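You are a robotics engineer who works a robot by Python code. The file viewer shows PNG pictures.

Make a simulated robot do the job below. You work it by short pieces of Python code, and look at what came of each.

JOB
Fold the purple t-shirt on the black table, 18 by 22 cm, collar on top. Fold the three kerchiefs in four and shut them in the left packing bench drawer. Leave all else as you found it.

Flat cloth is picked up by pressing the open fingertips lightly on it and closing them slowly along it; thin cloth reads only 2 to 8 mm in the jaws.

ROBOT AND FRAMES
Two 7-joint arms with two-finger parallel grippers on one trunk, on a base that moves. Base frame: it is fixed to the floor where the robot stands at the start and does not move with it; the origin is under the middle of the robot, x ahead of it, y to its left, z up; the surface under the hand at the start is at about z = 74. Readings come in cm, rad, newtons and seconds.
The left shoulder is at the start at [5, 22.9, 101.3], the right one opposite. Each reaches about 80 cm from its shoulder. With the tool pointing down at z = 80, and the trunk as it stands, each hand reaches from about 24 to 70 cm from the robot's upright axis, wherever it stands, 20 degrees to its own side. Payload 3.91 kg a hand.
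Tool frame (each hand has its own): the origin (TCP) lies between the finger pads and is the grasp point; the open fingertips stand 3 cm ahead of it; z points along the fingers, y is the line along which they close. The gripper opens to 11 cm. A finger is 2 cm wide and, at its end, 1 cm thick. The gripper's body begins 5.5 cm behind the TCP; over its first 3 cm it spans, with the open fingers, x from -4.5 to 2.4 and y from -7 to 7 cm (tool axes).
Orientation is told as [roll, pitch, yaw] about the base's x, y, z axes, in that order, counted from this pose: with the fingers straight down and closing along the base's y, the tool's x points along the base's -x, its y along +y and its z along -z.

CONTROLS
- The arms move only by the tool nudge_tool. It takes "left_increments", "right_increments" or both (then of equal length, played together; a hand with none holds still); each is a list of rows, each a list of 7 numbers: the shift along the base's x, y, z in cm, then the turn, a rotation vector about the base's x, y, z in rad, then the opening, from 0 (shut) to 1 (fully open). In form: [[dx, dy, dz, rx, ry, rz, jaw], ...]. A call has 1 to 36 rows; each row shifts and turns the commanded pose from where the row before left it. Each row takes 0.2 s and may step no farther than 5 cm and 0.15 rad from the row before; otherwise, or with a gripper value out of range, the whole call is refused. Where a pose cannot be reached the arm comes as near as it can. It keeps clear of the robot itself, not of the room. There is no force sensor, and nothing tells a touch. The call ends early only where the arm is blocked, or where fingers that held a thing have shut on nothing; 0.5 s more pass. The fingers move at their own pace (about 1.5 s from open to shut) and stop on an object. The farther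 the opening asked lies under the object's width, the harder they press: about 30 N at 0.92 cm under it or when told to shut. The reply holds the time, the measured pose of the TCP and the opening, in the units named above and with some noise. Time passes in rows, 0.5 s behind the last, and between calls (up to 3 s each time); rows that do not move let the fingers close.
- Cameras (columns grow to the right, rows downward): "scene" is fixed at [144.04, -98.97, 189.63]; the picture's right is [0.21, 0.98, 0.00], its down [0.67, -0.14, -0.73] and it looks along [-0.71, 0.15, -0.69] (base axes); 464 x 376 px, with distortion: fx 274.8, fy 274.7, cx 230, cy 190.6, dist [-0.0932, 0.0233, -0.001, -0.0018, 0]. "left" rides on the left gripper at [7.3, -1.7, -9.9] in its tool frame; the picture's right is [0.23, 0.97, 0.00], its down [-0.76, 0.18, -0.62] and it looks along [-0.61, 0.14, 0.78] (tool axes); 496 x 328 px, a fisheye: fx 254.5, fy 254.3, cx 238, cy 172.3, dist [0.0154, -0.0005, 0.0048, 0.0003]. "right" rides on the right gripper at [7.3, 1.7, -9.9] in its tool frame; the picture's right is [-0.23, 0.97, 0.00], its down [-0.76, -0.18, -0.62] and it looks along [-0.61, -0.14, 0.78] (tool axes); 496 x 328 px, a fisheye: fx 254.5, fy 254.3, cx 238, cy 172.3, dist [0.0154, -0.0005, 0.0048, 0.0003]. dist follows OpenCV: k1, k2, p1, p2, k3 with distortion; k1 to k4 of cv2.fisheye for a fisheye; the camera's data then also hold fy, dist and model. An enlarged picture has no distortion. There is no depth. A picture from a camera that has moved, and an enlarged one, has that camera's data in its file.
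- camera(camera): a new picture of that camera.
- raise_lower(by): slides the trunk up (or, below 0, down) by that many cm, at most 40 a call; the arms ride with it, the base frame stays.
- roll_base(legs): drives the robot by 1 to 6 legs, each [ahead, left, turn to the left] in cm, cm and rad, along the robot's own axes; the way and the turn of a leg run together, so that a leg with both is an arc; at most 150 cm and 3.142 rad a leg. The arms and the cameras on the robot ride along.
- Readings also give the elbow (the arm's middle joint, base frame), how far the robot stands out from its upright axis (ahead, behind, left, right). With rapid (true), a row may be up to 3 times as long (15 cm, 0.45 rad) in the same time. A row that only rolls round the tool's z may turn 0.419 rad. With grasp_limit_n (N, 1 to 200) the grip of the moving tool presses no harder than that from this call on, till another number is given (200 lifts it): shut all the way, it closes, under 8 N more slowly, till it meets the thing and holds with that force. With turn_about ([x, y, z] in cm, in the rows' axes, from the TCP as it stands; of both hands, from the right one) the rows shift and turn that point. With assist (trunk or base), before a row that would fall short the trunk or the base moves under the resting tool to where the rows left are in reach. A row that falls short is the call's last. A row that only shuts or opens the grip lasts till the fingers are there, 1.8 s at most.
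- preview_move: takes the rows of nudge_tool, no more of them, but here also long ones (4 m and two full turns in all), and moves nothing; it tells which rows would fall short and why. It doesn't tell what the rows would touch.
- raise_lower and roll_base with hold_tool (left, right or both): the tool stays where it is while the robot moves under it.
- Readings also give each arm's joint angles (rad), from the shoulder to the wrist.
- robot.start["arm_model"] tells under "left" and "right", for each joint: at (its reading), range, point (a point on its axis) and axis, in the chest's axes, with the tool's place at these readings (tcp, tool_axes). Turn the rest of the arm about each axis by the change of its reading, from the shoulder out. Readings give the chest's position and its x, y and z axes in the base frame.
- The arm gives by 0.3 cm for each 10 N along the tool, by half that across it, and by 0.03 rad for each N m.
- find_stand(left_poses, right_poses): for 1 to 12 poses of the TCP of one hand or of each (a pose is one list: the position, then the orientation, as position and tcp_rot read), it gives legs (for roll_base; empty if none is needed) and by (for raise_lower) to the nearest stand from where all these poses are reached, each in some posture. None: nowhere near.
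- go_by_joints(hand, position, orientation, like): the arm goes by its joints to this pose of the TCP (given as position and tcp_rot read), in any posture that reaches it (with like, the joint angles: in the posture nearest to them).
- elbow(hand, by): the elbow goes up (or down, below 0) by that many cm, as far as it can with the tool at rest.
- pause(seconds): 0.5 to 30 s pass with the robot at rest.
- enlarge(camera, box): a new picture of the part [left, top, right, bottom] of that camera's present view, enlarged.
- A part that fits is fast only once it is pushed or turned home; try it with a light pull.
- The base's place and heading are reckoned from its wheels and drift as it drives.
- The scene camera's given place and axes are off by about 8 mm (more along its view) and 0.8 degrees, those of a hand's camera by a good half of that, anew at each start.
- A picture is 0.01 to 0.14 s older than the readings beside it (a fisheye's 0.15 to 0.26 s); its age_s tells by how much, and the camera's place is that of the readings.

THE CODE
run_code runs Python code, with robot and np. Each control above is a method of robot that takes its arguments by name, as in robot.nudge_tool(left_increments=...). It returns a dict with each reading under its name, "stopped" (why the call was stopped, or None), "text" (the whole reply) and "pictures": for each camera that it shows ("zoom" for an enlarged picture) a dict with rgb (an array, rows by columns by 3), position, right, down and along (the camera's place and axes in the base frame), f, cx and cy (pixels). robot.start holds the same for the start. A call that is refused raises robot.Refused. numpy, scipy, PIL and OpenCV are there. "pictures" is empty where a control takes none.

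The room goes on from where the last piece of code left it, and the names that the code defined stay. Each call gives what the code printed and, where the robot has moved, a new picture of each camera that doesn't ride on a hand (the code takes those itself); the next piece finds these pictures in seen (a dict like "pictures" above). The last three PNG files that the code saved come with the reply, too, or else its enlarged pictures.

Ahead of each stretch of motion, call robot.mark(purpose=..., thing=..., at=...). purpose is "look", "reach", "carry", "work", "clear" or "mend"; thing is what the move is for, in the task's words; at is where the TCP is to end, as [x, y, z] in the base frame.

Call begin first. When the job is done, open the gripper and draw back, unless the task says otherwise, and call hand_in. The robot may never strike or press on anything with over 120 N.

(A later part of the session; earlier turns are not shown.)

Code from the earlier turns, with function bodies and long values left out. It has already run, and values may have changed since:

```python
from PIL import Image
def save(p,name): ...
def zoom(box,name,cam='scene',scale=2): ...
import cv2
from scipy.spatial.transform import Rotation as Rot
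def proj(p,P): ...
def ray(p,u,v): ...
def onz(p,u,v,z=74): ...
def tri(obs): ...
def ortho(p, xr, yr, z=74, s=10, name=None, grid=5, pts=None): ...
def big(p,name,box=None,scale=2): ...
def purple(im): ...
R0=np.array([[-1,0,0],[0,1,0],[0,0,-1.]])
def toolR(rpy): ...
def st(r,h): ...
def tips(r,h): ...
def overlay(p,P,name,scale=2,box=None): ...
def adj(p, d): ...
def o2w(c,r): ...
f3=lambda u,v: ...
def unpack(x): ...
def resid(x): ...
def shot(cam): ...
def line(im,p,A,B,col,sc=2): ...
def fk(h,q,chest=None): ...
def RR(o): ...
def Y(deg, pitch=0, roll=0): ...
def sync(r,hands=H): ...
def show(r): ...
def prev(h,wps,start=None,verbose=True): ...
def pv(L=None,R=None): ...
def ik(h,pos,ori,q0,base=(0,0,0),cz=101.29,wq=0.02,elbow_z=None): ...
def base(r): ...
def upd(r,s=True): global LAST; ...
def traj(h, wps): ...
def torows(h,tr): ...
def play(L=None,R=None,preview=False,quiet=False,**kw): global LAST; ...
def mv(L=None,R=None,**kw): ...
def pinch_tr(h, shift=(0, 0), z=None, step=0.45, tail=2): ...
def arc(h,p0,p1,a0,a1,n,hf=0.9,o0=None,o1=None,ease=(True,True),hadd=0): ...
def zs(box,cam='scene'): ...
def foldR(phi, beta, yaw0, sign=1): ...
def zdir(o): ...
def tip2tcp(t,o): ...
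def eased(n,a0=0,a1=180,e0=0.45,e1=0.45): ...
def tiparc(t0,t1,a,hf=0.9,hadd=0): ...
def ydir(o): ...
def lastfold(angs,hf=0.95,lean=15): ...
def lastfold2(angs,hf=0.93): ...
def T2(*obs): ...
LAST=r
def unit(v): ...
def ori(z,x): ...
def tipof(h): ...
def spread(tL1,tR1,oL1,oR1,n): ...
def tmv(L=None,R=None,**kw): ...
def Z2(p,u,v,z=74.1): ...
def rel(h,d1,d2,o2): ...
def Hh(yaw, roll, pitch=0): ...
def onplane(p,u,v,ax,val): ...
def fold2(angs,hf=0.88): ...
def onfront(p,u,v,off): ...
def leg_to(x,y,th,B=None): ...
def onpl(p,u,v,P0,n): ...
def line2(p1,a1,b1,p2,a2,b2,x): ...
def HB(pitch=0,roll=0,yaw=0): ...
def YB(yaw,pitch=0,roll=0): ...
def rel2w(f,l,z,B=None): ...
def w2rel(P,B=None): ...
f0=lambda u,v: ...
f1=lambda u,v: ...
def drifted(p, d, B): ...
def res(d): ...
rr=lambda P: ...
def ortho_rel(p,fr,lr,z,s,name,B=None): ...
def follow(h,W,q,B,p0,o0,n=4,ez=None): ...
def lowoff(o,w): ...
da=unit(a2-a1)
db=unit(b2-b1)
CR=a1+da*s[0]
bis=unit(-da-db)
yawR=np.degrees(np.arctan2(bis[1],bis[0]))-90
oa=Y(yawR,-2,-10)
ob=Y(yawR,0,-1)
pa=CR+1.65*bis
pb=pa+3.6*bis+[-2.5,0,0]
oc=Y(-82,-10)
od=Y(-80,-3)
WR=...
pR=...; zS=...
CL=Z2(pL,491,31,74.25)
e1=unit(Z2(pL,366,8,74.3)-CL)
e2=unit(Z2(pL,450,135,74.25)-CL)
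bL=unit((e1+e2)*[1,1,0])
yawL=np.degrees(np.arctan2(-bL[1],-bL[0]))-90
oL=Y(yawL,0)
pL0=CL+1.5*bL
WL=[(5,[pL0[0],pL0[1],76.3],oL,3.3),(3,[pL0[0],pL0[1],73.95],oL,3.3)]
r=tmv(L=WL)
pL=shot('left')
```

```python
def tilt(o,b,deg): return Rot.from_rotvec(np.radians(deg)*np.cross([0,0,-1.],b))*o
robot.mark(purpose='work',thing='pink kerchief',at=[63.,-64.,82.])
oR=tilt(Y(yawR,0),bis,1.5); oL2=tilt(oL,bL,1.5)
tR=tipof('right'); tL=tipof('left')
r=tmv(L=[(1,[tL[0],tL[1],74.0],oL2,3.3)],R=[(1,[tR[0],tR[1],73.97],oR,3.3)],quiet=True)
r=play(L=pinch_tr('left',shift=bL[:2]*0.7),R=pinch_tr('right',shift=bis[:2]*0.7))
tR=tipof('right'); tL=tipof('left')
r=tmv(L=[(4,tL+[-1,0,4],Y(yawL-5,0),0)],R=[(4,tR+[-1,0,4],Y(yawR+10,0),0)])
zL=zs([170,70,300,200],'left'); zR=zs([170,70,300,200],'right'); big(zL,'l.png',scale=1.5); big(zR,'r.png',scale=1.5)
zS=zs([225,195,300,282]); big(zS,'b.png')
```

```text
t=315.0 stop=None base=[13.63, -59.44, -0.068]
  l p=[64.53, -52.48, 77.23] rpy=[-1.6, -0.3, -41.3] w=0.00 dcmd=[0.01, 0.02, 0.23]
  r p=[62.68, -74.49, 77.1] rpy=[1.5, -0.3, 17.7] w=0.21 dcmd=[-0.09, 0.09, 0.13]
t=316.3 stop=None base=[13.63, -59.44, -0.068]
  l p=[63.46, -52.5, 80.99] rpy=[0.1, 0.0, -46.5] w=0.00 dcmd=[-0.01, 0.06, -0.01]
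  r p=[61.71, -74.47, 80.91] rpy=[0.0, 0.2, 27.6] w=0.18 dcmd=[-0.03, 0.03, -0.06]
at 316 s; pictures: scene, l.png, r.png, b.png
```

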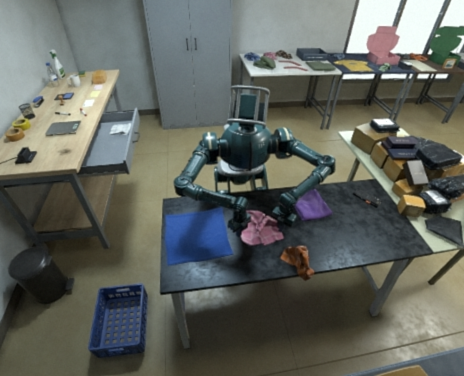

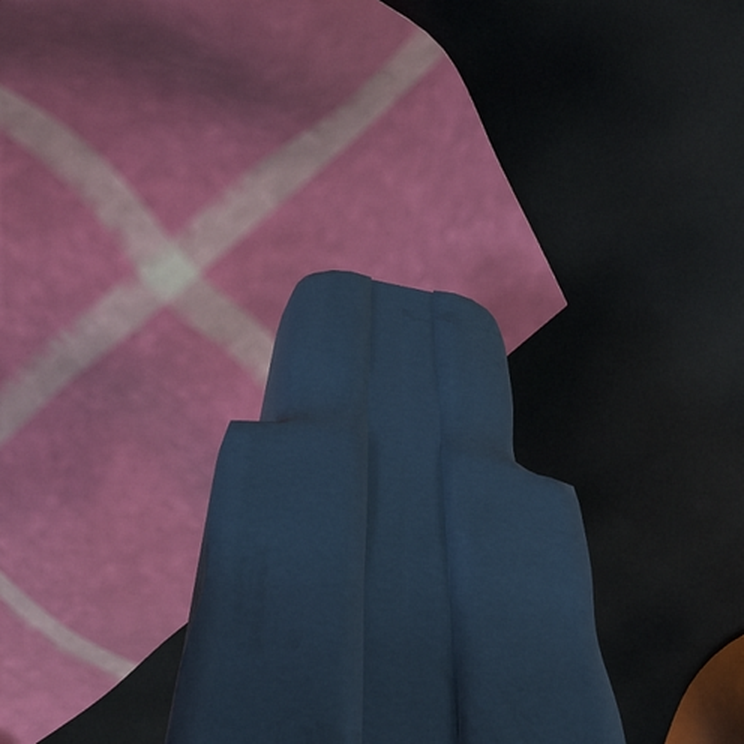

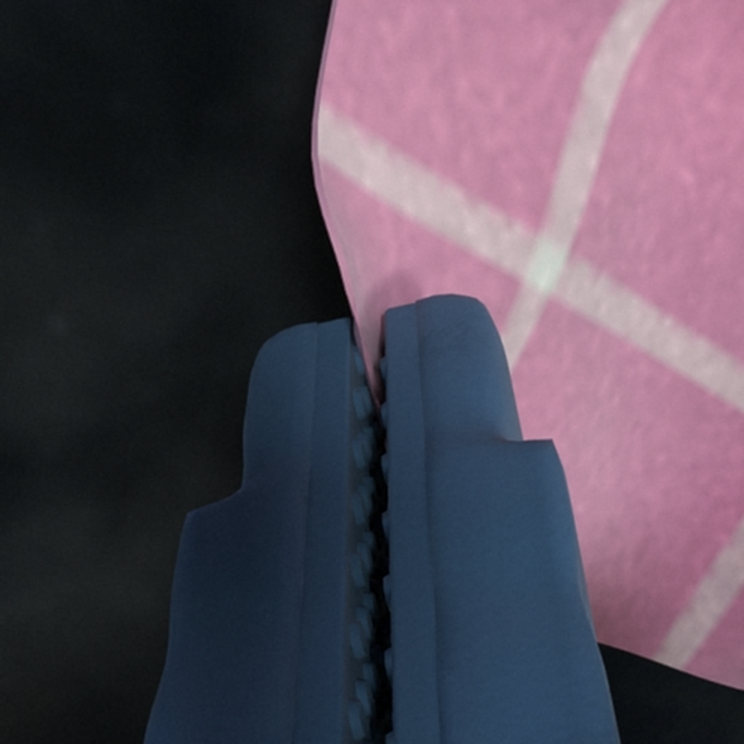

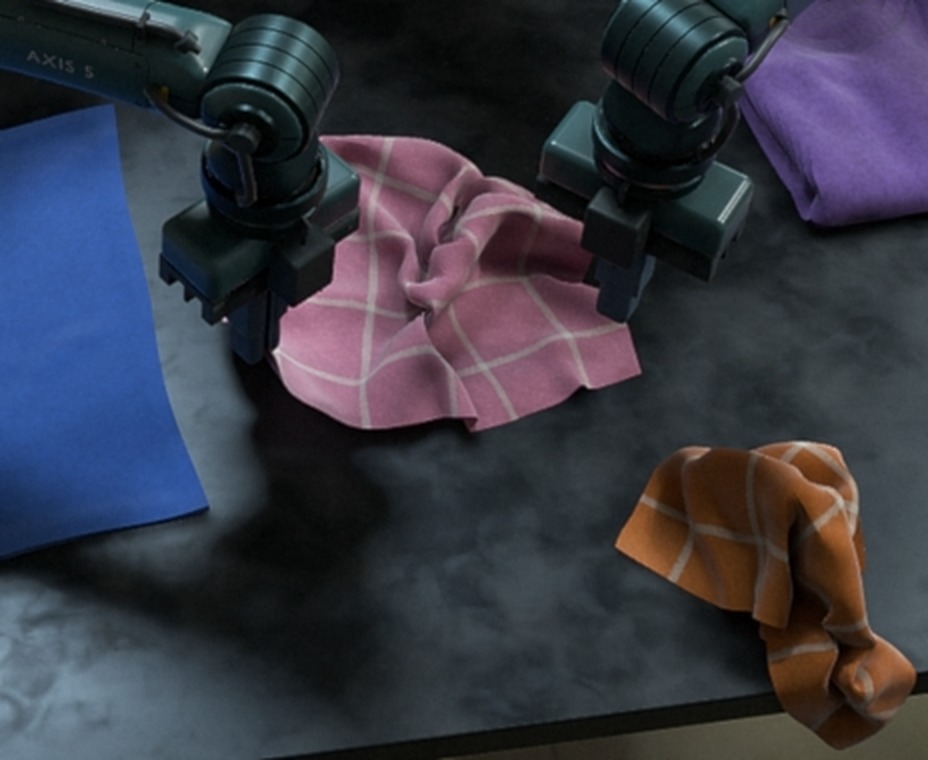

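```python
k=2/1.5
CL=Z2(zL,567*k,303*k,74.15); X=Z2(zL,172*k,272*k,74.3); T2((zS,640,375),(zL,567*k,303*k))
bL=unit((X-CL)*[1,1,0]); yawL=np.degrees(np.arctan2(-bL[1],-bL[0]))-90; print(bL,yawL)
oL=tilt(Y(yawL,0),bL,0.3); p=CL+2.75*bL
robot.mark(purpose='mend',thing='pink kerchief',at=[float(p[0]),float(p[1]),77.])
r=tmv(L=[(4,[p[0],p[1],75.8],oL,4.3),(3,[p[0],p[1],73.98],oL,4.3)])
pL=shot('left'); big(pL,'l0.png')
r=play(L=pinch_tr('left',step=0.4))
pL=shot('left'); big(pL,'l.png')
```

```text
[ 65.71 -51.26  74.15]
[ 62.57 -55.05  74.3 ]
[ 65.74 -51.36  74.  ] [0.08 0.08]
[-0.637 -0.771  0.   ] -39.57138814364868
t=318.0 stop=None base=[13.62, -59.44, -0.068]
  l p=[63.98, -53.39, 77.23] rpy=[-0.3, -0.1, -39.6] w=4.32 dcmd=[0.01, -0.03, 0.25]
  r p=[61.68, -74.46, 80.96] rpy=[0.0, 0.2, 27.6] w=0.18 dcmd=[-0.06, 0.04, -0.01]
t=322.2 stop=None base=[13.63, -59.44, -0.068]
  l p=[64.03, -53.37, 77.22] rpy=[-0.3, 0.0, -39.6] w=0.16 dcmd=[0.06, -0.01, 0.24]
  r p=[61.68, -74.46, 80.94] rpy=[0.0, 0.2, 27.6] w=0.18 dcmd=[-0.06, 0.04, -0.03]
at 322 s; pictures: scene, l0.png, l.png
```

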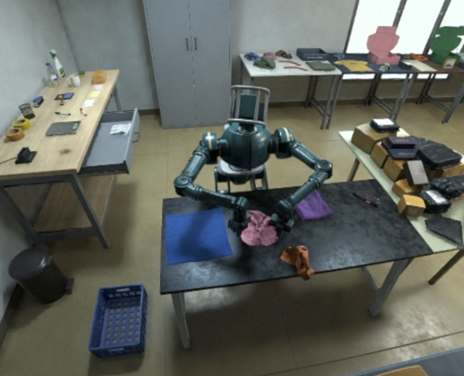

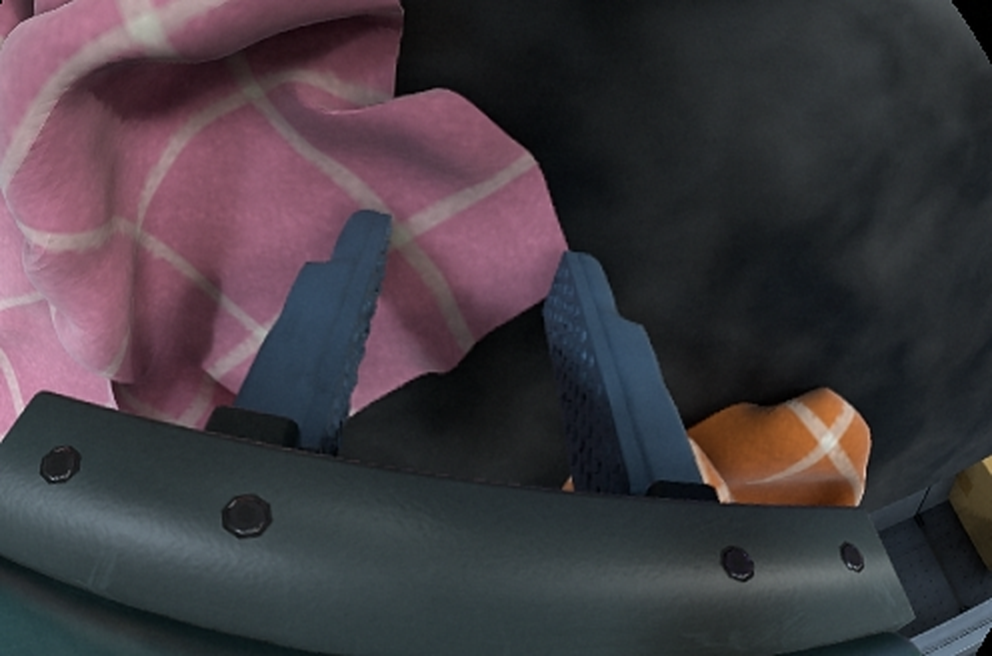

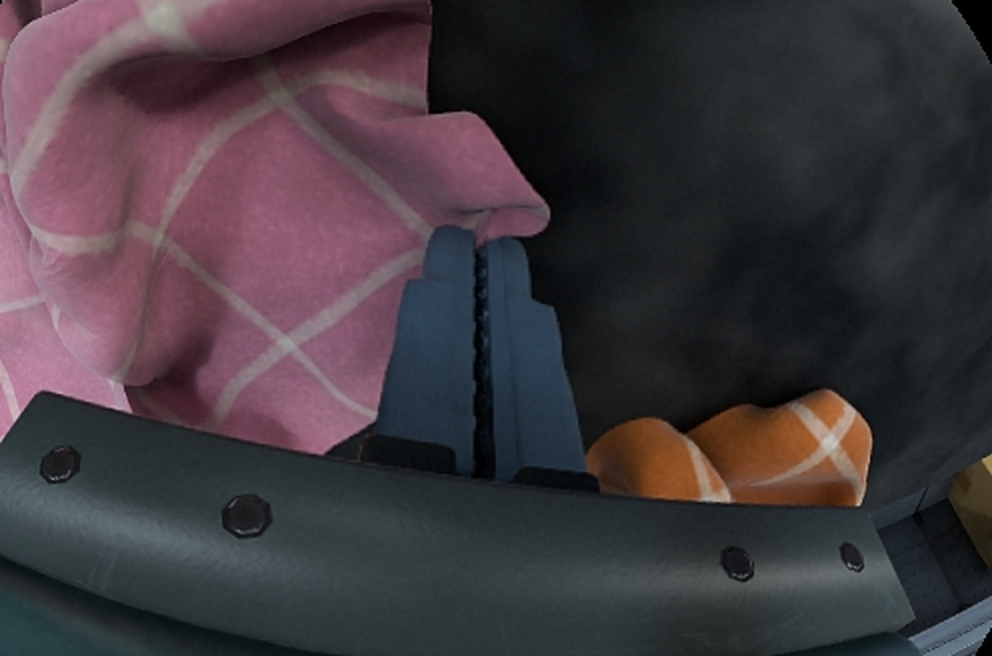

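```python
TY=np.radians(-4.0); tu=np.array([np.cos(TY),np.sin(TY),0]); tv=np.array([-np.sin(TY),np.cos(TY),0]); T0=np.array([26.9,-58.5,0])
def tw(u,v,z): return T0+tu*u+tv*v+[0,0,z]
def wt(P): d=np.array(P)-T0; return np.array([d@tu,d@tv,d[2]])
def OT(yaw,pitch,inw): return Rot.from_euler('z',TY)*Rot.from_euler('y',pitch,degrees=True)*Rot.from_euler('x',inw,degrees=True)*Rot.from_euler('z',yaw,degrees=True)
oLs=lambda p,r=25: OT(-90,p,-r); oRs=lambda p,r=25: OT(90,p,r)
print(wt(tipof('left')),wt(tipof('right')))
WL=[(5,tw(34,7.5,82),OT(-55,-3,-6),0),(7,tw(28,10.5,97),OT(-80,-5,-18),0),(7,tw(23,11.8,108),oLs(-5),0)]
WR=[(5,tw(33.5,-14.5,83),OT(50,-3,6),0),(7,tw(28,-12.6,97),OT(78,-5,18),0),(7,tw(23,-11.8,108),oRs(-5),0)]
r=tmv(L=WL,R=WR,preview=True)
if 'short' not in r['text']:
    robot.mark(purpose='work',thing='pink kerchief',at=[float(v) for v in tw(23,0,111)])
    r=tmv(L=WL,R=WR); print(r['left_joint angles'],r['right_joint angles'])
    zS=zs([215,160,325,270]); big(zS,'b.png')
    pL=shot('left'); pR=shot('right'); big(pL,'l.png'); big(pR,'r.png')
```

```text
[36.61   7.696 73.98 ] [ 35.876 -13.534  77.97 ]
preview: every row is in reach
left 19 rows; max step 2.56 cm 0.072 rad
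right 19 rows; max step 2.39 cm 0.077 rad
t=326.5 stop=None base=[13.63, -59.44, -0.068]
  l p=[50.58, -47.03, 110.7] rpy=[5.5, -24.8, -96.4] w=0.16 dcmd=[0.06, 0.02, -0.01]
  r p=[48.66, -73.02, 110.64] rpy=[-5.5, -25.1, 88.3] w=0.18 dcmd=[-0.04, 0.1, -0.07]
[2.142, 0.906, -1.37, 1.859, 2.257, -1.623, -0.424] [1.88, 0.726, -1.031, 1.857, 2.098, -1.731, -0.223]
at 328 s; pictures: scene, b.png, l.png, r.png
```

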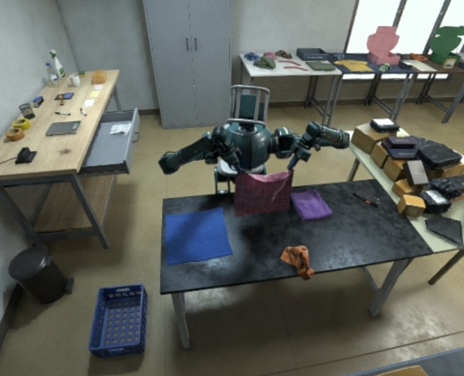

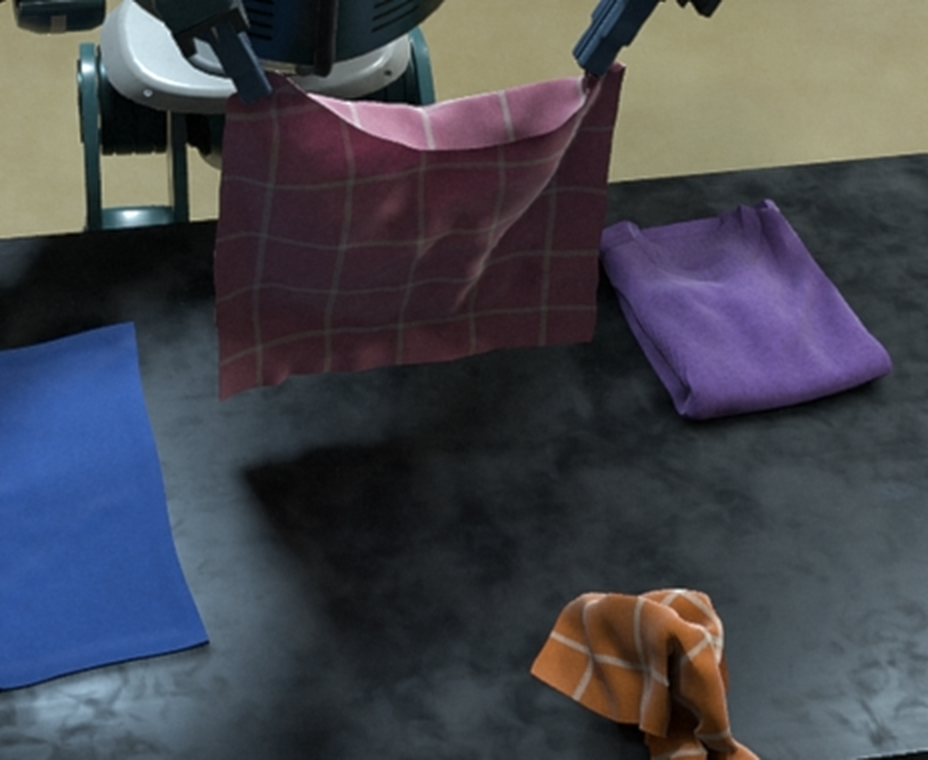

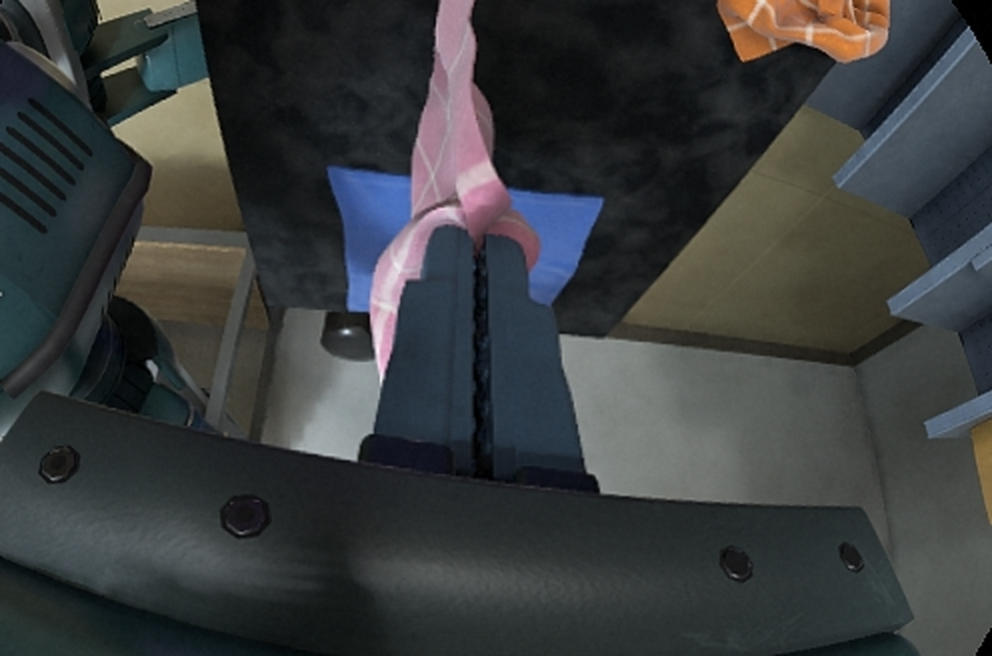

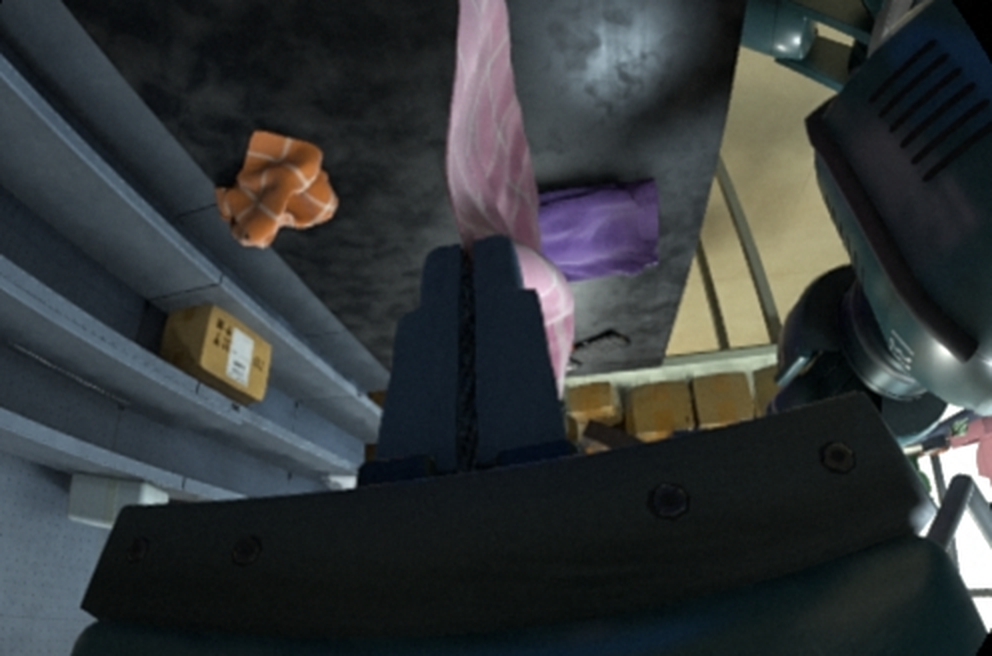

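```python
def wall(p,u,vr,zr,s,name):
    vs=np.arange(vr[0],vr[1],1/s); zs_=np.arange(zr[1],zr[0],-1/s); Z,V=np.meshgrid(zs_,vs,indexing='ij')
    W=T0+tu*u+V[...,None]*tv+Z[...,None]*np.array([0,0,1.])
    uv=proj(p,W).astype(np.float32); im=cv2.remap(np.asarray(p['rgb']).astype(np.uint8),uv[...,0],uv[...,1],cv2.INTER_CUBIC)
    im=(255*(im/255.)**0.65).astype(np.uint8); ov=im.copy()
    for z in range(int(np.ceil(zr[0]/5))*5,int(zr[1])+1,5):
        y=int((zr[1]-z)*s); cv2.line(ov,(0,y),(im.shape[1],y),(255,255,0),1); cv2.putText(im,str(z),(2,y+4),0,0.5,(255,255,0),1)
    for v in range(int(np.ceil(vr[0]/5))*5,int(vr[1])+1,5):
        x=int((v-vr[0])*s); cv2.line(ov,(x,0),(x,im.shape[0]),(255,255,0),1); cv2.putText(im,str(v),(x-8,14),0,0.5,(255,255,0),1)
    Image.fromarray(cv2.addWeighted(ov,0.25,im,0.75,0)).save(name)
z5=zs([228,160,300,224]); wall(z5,23,(-20,20),(75,115),22,'a.png')
z6=zs([274,160,302,188]); a=(255*(np.asarray(z6['rgb'])/255.)**0.6).astype(np.uint8); Image.fromarray(a).resize((928,760),Image.LANCZOS).save('b.png')
zL=zs([170,50,300,180],'left'); big(zL,'l.png',scale=1.5)
```

```text
at 329 s; pictures: a.png, b.png, l.png
```

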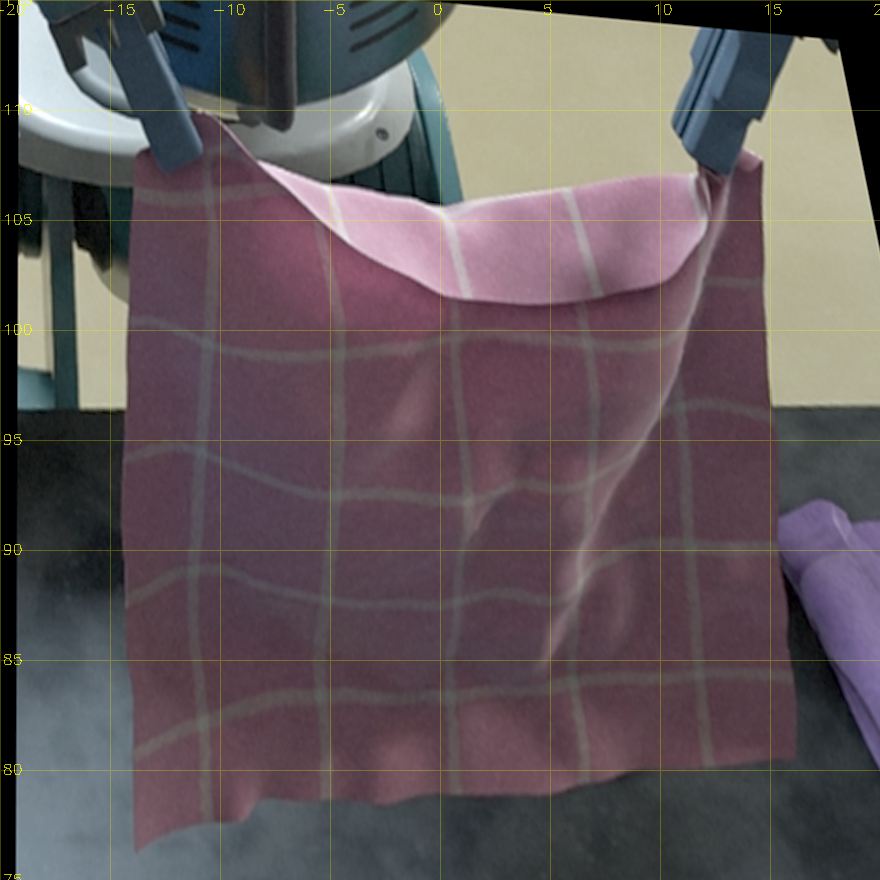

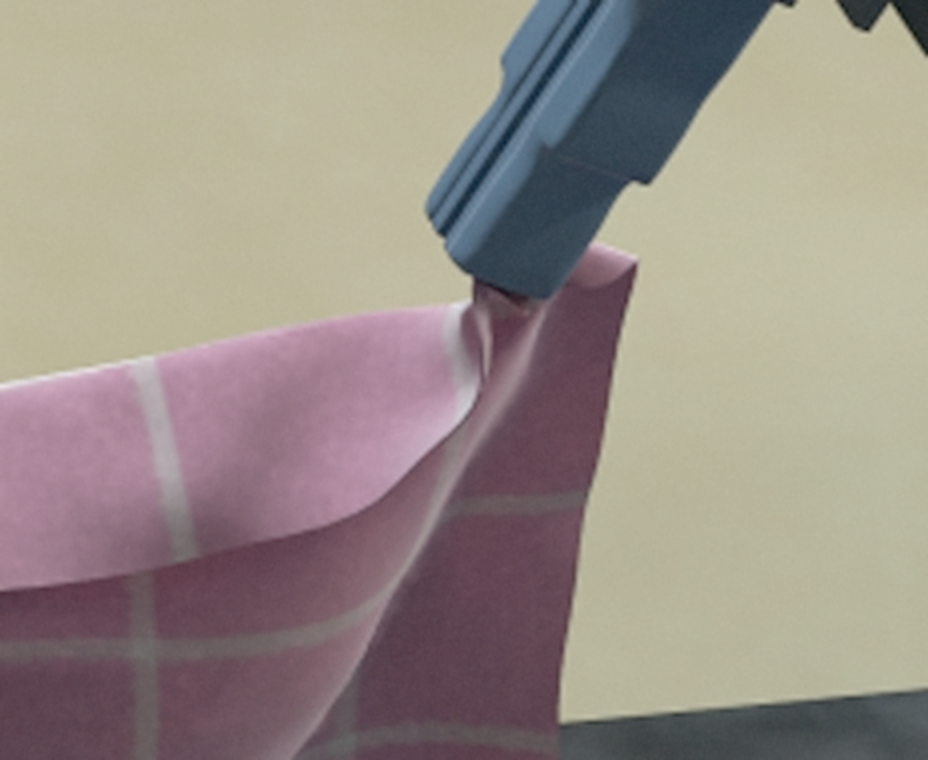

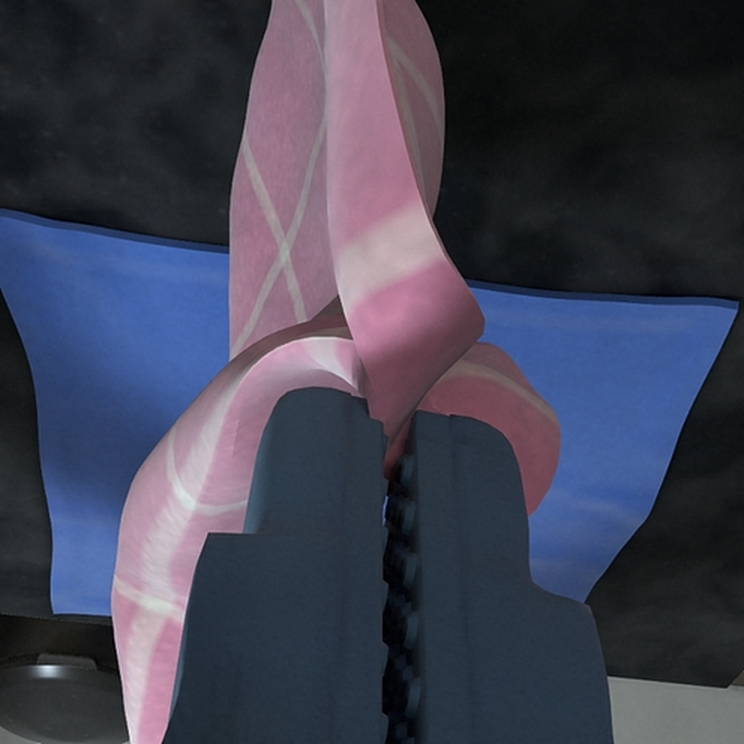

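```python
robot.mark(purpose='work',thing='pink kerchief',at=[float(v) for v in tw(21,0,92)])
B=base(LAST); ub=wt([B[0],B[1],0]); print(ub)
tg=tw(-38.5,0,0); r=upd(robot.roll_base(legs=[leg_to(tg[0],tg[1],TY)]))
print(wt(tipof('left')),wt(tipof('right')))
hw=12.05
def both(pts,dl=1.1):
    WL=[];WR=[]
    for (n,u,z,p,*j) in pts:
        j=j[0] if j else 0
        d=np.array([-np.sin(np.radians(p)),-np.cos(np.radians(p))])*dl  # left hand further along the cloth
        WL.append((n,tw(u+d[0],hw-0.4,z+d[1]),oLs(p),j)); WR.append((n,tw(u,-hw-0.4,z),oRs(p),j))
    return WL,WR
P1=[(5,-2.6,98,5),(5,9,93,10),(6,21,89.3,6)]
P2=[(4,16.5,87,-8),(4,11,84.3,-25),(4,6.8,80.2,-40),(4,4.9,75.8,-47)]
WL,WR=both(P1+P2); r=tmv(L=WL,R=WR,preview=True)
```

```text
[-13.172  -1.863   0.   ]
t=331.3 stop=None base=[-10.41, -55.97, -0.069]
  l p=[26.41, -43.42, 110.7] rpy=[5.5, -24.7, -96.4] w=0.16 dcmd=[0.0, 0.0, 0.0]
  r p=[24.54, -69.42, 110.65] rpy=[-5.5, -25.1, 88.3] w=0.18 dcmd=[0.0, 0.0, 0.0]
[ -1.305  13.751 107.987] [ -1.356  -9.781 107.946]
preview: every row is in reach
left 32 rows; max step 3.20 cm 0.074 rad
right 32 rows; max step 3.23 cm 0.074 rad
at 332 s; pictures: scene
```

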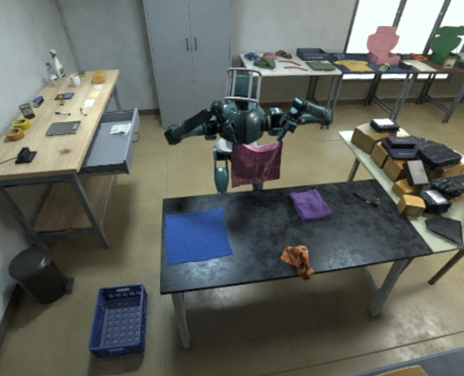

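```python
P1=[(3,-4.5,104,0),(4,-3.5,97.5,5),(5,9,93,10),(6,21,89.3,6)]
WL,WR=both(P1); r=tmv(L=WL,R=WR,preview=True)
if 'short' not in r['text']:
    r=tmv(L=WL,R=WR)
    pL=shot('left'); pR=shot('right'); big(pL,'l.png'); big(pR,'r.png')
    zS=zs([220,170,310,255]); big(zS,'b.png')
```

```text
preview: every row is in reach
left 18 rows; max step 3.25 cm 0.029 rad
right 18 rows; max step 3.27 cm 0.029 rad
t=339.7 stop=None base=[-10.35, -56.14, -0.069]
  l p=[48.87, -47.1, 90.89] rpy=[-6.6, -25.1, -91.4] w=0.16 dcmd=[-0.05, -0.01, -0.02]
  r p=[47.24, -73.73, 92.1] rpy=[6.7, -24.8, 83.3] w=0.18 dcmd=[0.06, -0.06, 0.1]
at 340 s; pictures: scene, l.png, r.png, b.png
```

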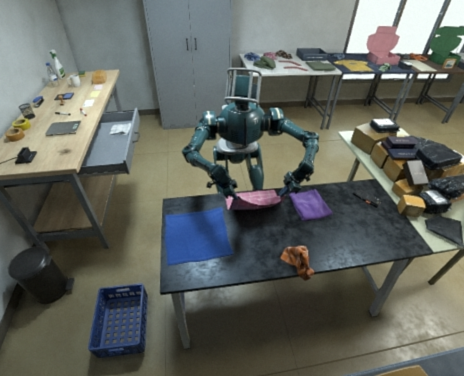

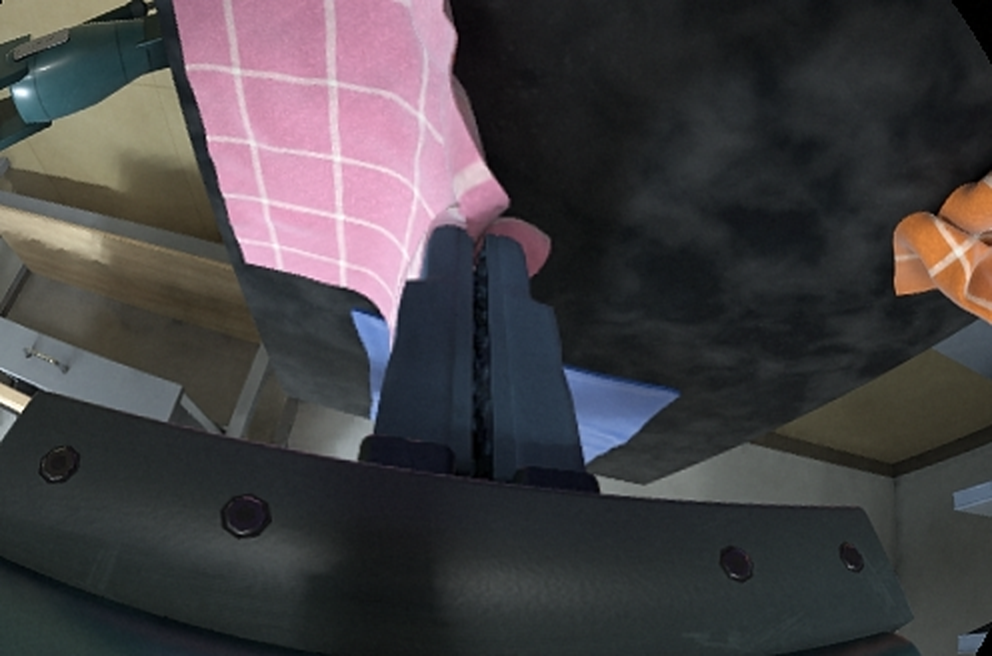

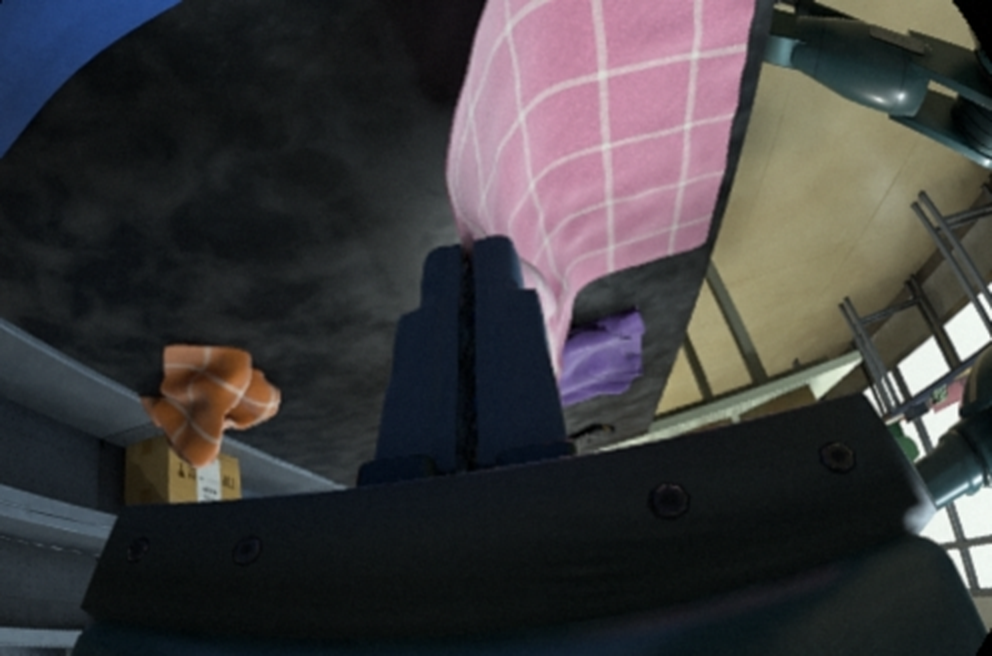

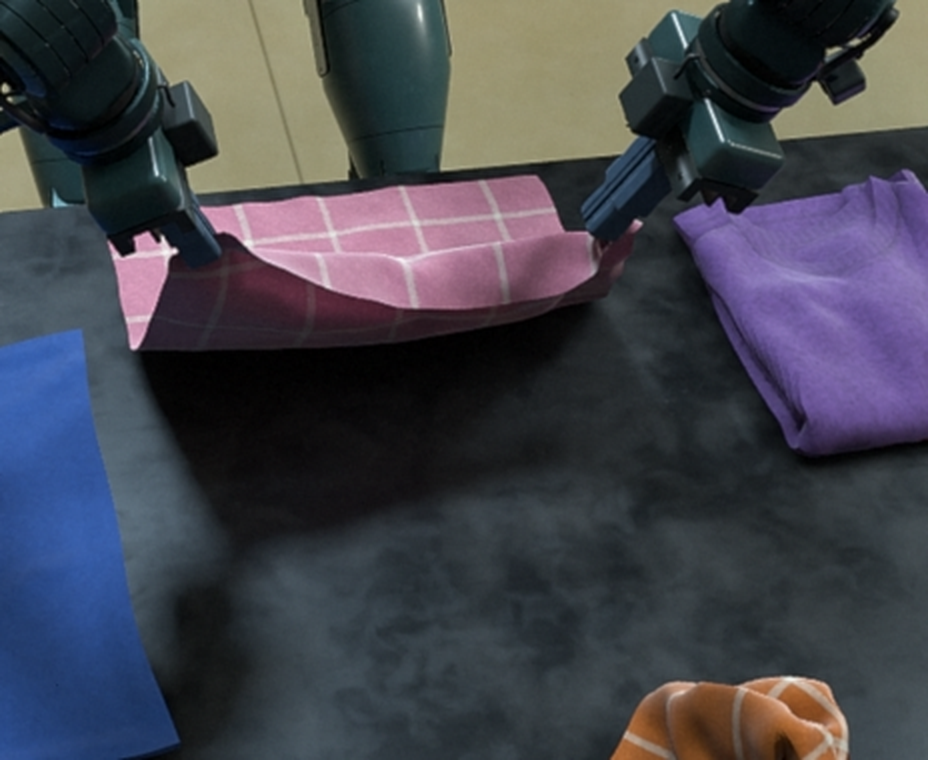

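```python
for p,u,v in [(pL,244,262),(pL,186,67),(pR,703,243),(pR,745,46),(zS,539,176),(zS,238,203)]:
    print(wt(onz(p,u/2-.25,v/2-.25,74.2)).round(2))
print('table edge'); 
for p,u,v in [(pL,236,280),(pL,170,70),(pR,710,252),(pR,765,40)]:
    print(wt(onz(p,u/2-.25,v/2-.25,74.1)).round(2))
print(wt(tipof('left')),wt(tipof('right')))
```

```text
[  1.89 -15.82  74.2 ]
[ 1.54  4.91 74.2 ]
[ 1.74 14.23 74.2 ]
[ 2.09 -6.75 74.2 ]
[ 1.15 14.34 74.2 ]
[ 1.12 -7.16 74.2 ]
table edge
[  0.08 -19.78  74.1 ]
[ 0.12  4.45 74.1 ]
[ 0.52 16.31 74.1 ]
[ 0.53 -6.96 74.1 ]
[20.885 11.65  88.206] [ 21.   -12.45  89.3 ]
at 340 s; pictures: none, as the robot has not moved
```

```python
def lowbody(tip,o):
    Rm=o.as_matrix()@R0; tcp=tip2tcp(tip,o); P=[tcp+Rm@np.array([a,b,c]) for a in(-4.5,2.4) for b in(-7,7) for c in(-5.5,-8.5)]+[tcp+Rm@np.array([9.3,b,-10]) for b in (-3.5,3.5)]
    return wt(min(P,key=lambda p:p[2])).round(2)
def both(pts,vc=-1.1):
    WL=[];WR=[]
    for (n,u,z,p,du,dz,j) in pts:
        WL.append((n,tw(u+du,hw+vc,z+dz),oLs(p),j)); WR.append((n,tw(u,-hw+vc,z),oRs(p),j))
    return WL,WR
P2=[(4,16.3,87,-8,0.2,-1.0,0),(4,10.5,84.2,-25,0.6,-0.8,0),(4,6.2,80.2,-38,0.9,-0.5,0),(4,3.8,75.8,-44,1.1,0,0)]
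WL,WR=both(P2); print(lowbody(WL[-1][1],WL[-1][2]),lowbody(WR[-1][1],WR[-1][2])); r=tmv(L=WL,R=WR,preview=True)
if 'short' not in r['text']:
    robot.mark(purpose='work',thing='pink kerchief',at=[float(v) for v in tw(2,0,78)])
    r=tmv(L=WL,R=WR); print(r['left_joint angles'],r['right_joint angles'])
    pL=shot('left'); pR=shot('right'); big(pL,'l.png'); big(pR,'r.png')
    zS=zs([220,170,310,255]); big(zS,'b.png')
```

```text
[-4.78 16.72 75.75] [ -5.88 -18.92  75.75]
preview: every row is in reach
left 16 rows; max step 1.76 cm 0.074 rad
right 16 rows; max step 1.88 cm 0.074 rad
t=343.5 stop=None base=[-10.35, -56.14, -0.069]
  l p=[30.65, -46.5, 77.81] rpy=[46.9, -17.8, -112.0] w=0.16 dcmd=[-0.11, 0.02, 0.05]
  r p=[27.88, -73.04, 77.79] rpy=[-46.6, -17.5, 103.8] w=0.18 dcmd=[0.08, -0.02, 0.03]
[1.333, 1.051, -1.796, 2.386, 0.372, -0.862, 0.017] [0.949, 1.143, -1.391, 2.419, 0.452, -0.89, -0.22]
at 343 s; pictures: scene, l.png, r.png, b.png
```

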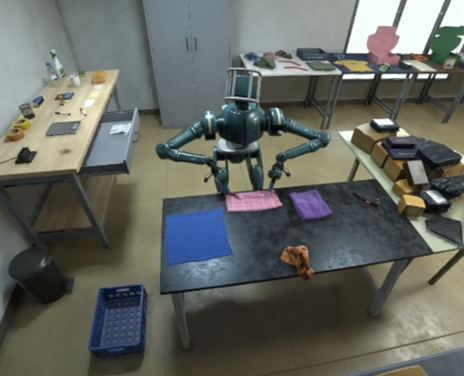

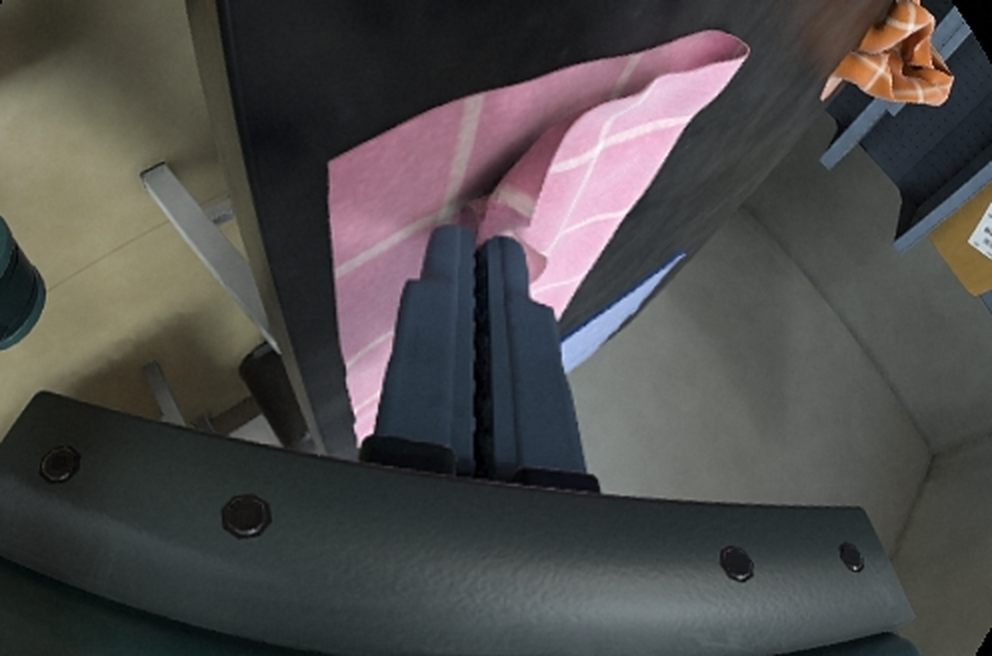

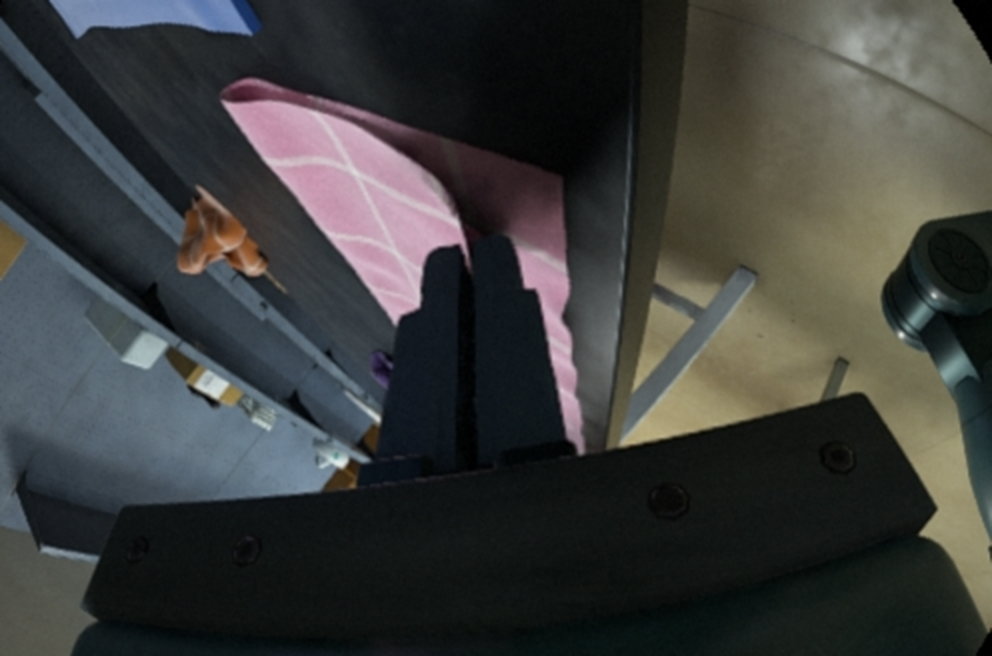

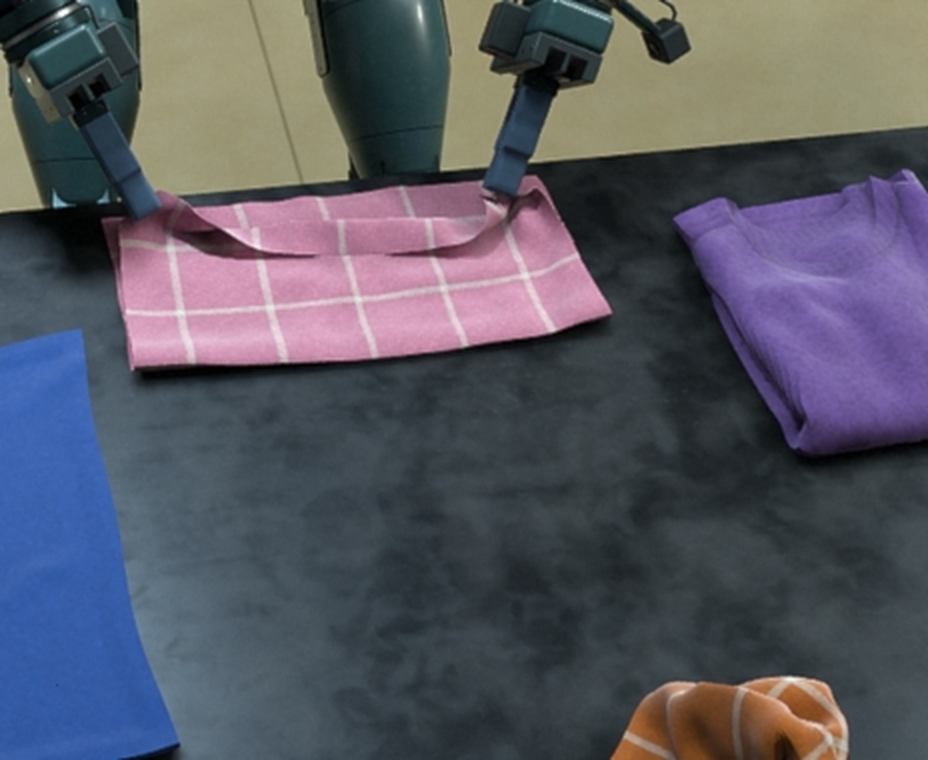

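```python
def ortho_t(p,ur,vr,z,s,name,gamma=1):
    us=np.arange(ur[1],ur[0],-1/s); vs=np.arange(vr[1],vr[0],-1/s); U,V=np.meshgrid(us,vs,indexing='ij')
    W=T0+U[...,None]*tu+V[...,None]*tv+[0,0,z]
    uv=proj(p,W).astype(np.float32); im=cv2.remap(np.asarray(p['rgb']).astype(np.uint8),uv[...,0],uv[...,1],cv2.INTER_CUBIC); im=(255*(im/255.)**gamma).astype(np.uint8); ov=im.copy()
    for f in range(int(np.ceil(ur[0]/5))*5,int(ur[1])+1,5):
        y=int((ur[1]-f)*s); cv2.line(ov,(0,y),(im.shape[1],y),(255,255,0),1); cv2.putText(im,str(f),(2,y+4),0,0.5,(255,255,0),1)
    for l in range(int(np.ceil(vr[0]/5))*5,int(vr[1])+1,5):
        x=int((vr[1]-l)*s); cv2.line(ov,(x,0),(x,im.shape[0]),(255,255,0),1); cv2.putText(im,str(l),(x-8,14),0,0.5,(255,255,0),1)
    Image.fromarray(cv2.addWeighted(ov,0.25,im,0.75,0)).save(name)
ortho_t(zS,(-4,22),(-21,19),74.3,25,'a.png')
for p,u,v in [(pL,329,161),(pR,562,176)]: print(wt(onz(p,u/2-.25,v/2-.25,74.2)).round(2))
print(wt(T2((zS,612,316),(pL,749,50))),wt(T2((zS,132,368),(pR,220,96))))
print(wt(T2((zS,581,254),(pL,652,86))),wt(T2((zS,525,275),(pL,603,139))),wt(T2((zS,183,312),(pR,347,160))))
```

```text
[ 1.56 14.68 74.2 ]
[  1.81 -16.39  74.2 ]
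[ 44.15 -44.3   75.4 ] [0.21 0.21]
[ 42.03 -75.97  75.31] [0.33 0.33]
[16.219 15.372 75.405] [ 16.309 -16.373  75.309]
[ 38.26 -44.45  75.41] [0.13 0.13]
[ 38.81 -48.15  74.44] [0.48 0.48]
[ 37.26 -71.96  74.32] [0.21 0.21]
[10.352 14.809 75.408] [11.161 11.156 74.442] [ 11.275 -12.707  74.317]
at 343 s; pictures: a.png
```

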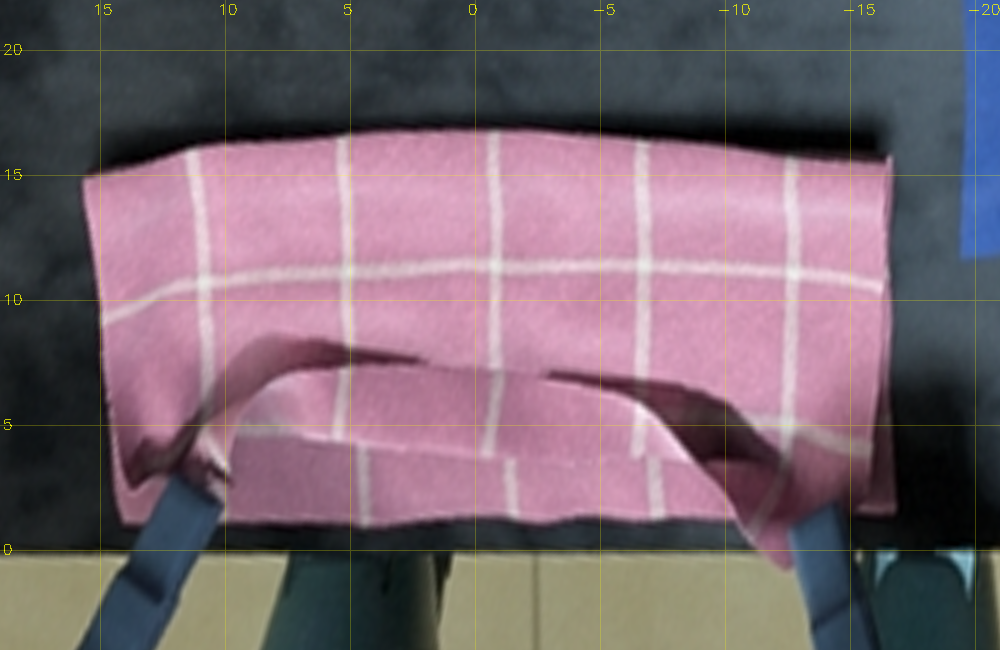

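```python
WL=[(2,tw(4.8,10.5,75.6),oLs(-44),0),(2,tw(4.8,10.5,75.7),oLs(-44),1.7),(4,tw(3.6,14,78),oLs(-40),1.7),(5,tw(7,17,88),oLs(-22,20),1.7)]
WR=[(2,tw(3.8,-13.7,75.6),oRs(-44),0),(2,tw(3.8,-13.7,75.7),oRs(-44),1.7),(4,tw(2.8,-18,77.3),oRs(-40),1.7),(5,tw(7,-18,88),oRs(-22,20),1.7)]
r=tmv(L=WL,R=WR,preview=True)
if 'short' not in r['text']:
    robot.mark(purpose='clear',thing='pink kerchief',at=[float(v) for v in tw(6,0,91)])
    r=tmv(L=WL,R=WR)
    pL=shot('left'); pR=shot('right'); big(pL,'l.png'); 
    zS=zs([220,170,310,255]); big(zS,'b.png'); ortho_t(zS,(-4,22),(-21,19),74.3,25,'a.png')
```

```text
preview: every row is in reach
left 13 rows; max step 2.98 cm 0.065 rad
right 13 rows; max step 3.21 cm 0.065 rad
t=346.8 stop=None base=[-10.35, -56.14, -0.069]
  l p=[34.06, -40.9, 90.61] rpy=[23.4, -18.4, -101.7] w=1.75 dcmd=[-0.03, 0.03, -0.0]
  r p=[31.52, -77.88, 90.71] rpy=[-23.2, -18.4, 93.9] w=1.68 dcmd=[0.02, 0.01, 0.1]
at 347 s; pictures: scene, l.png, b.png, a.png
```

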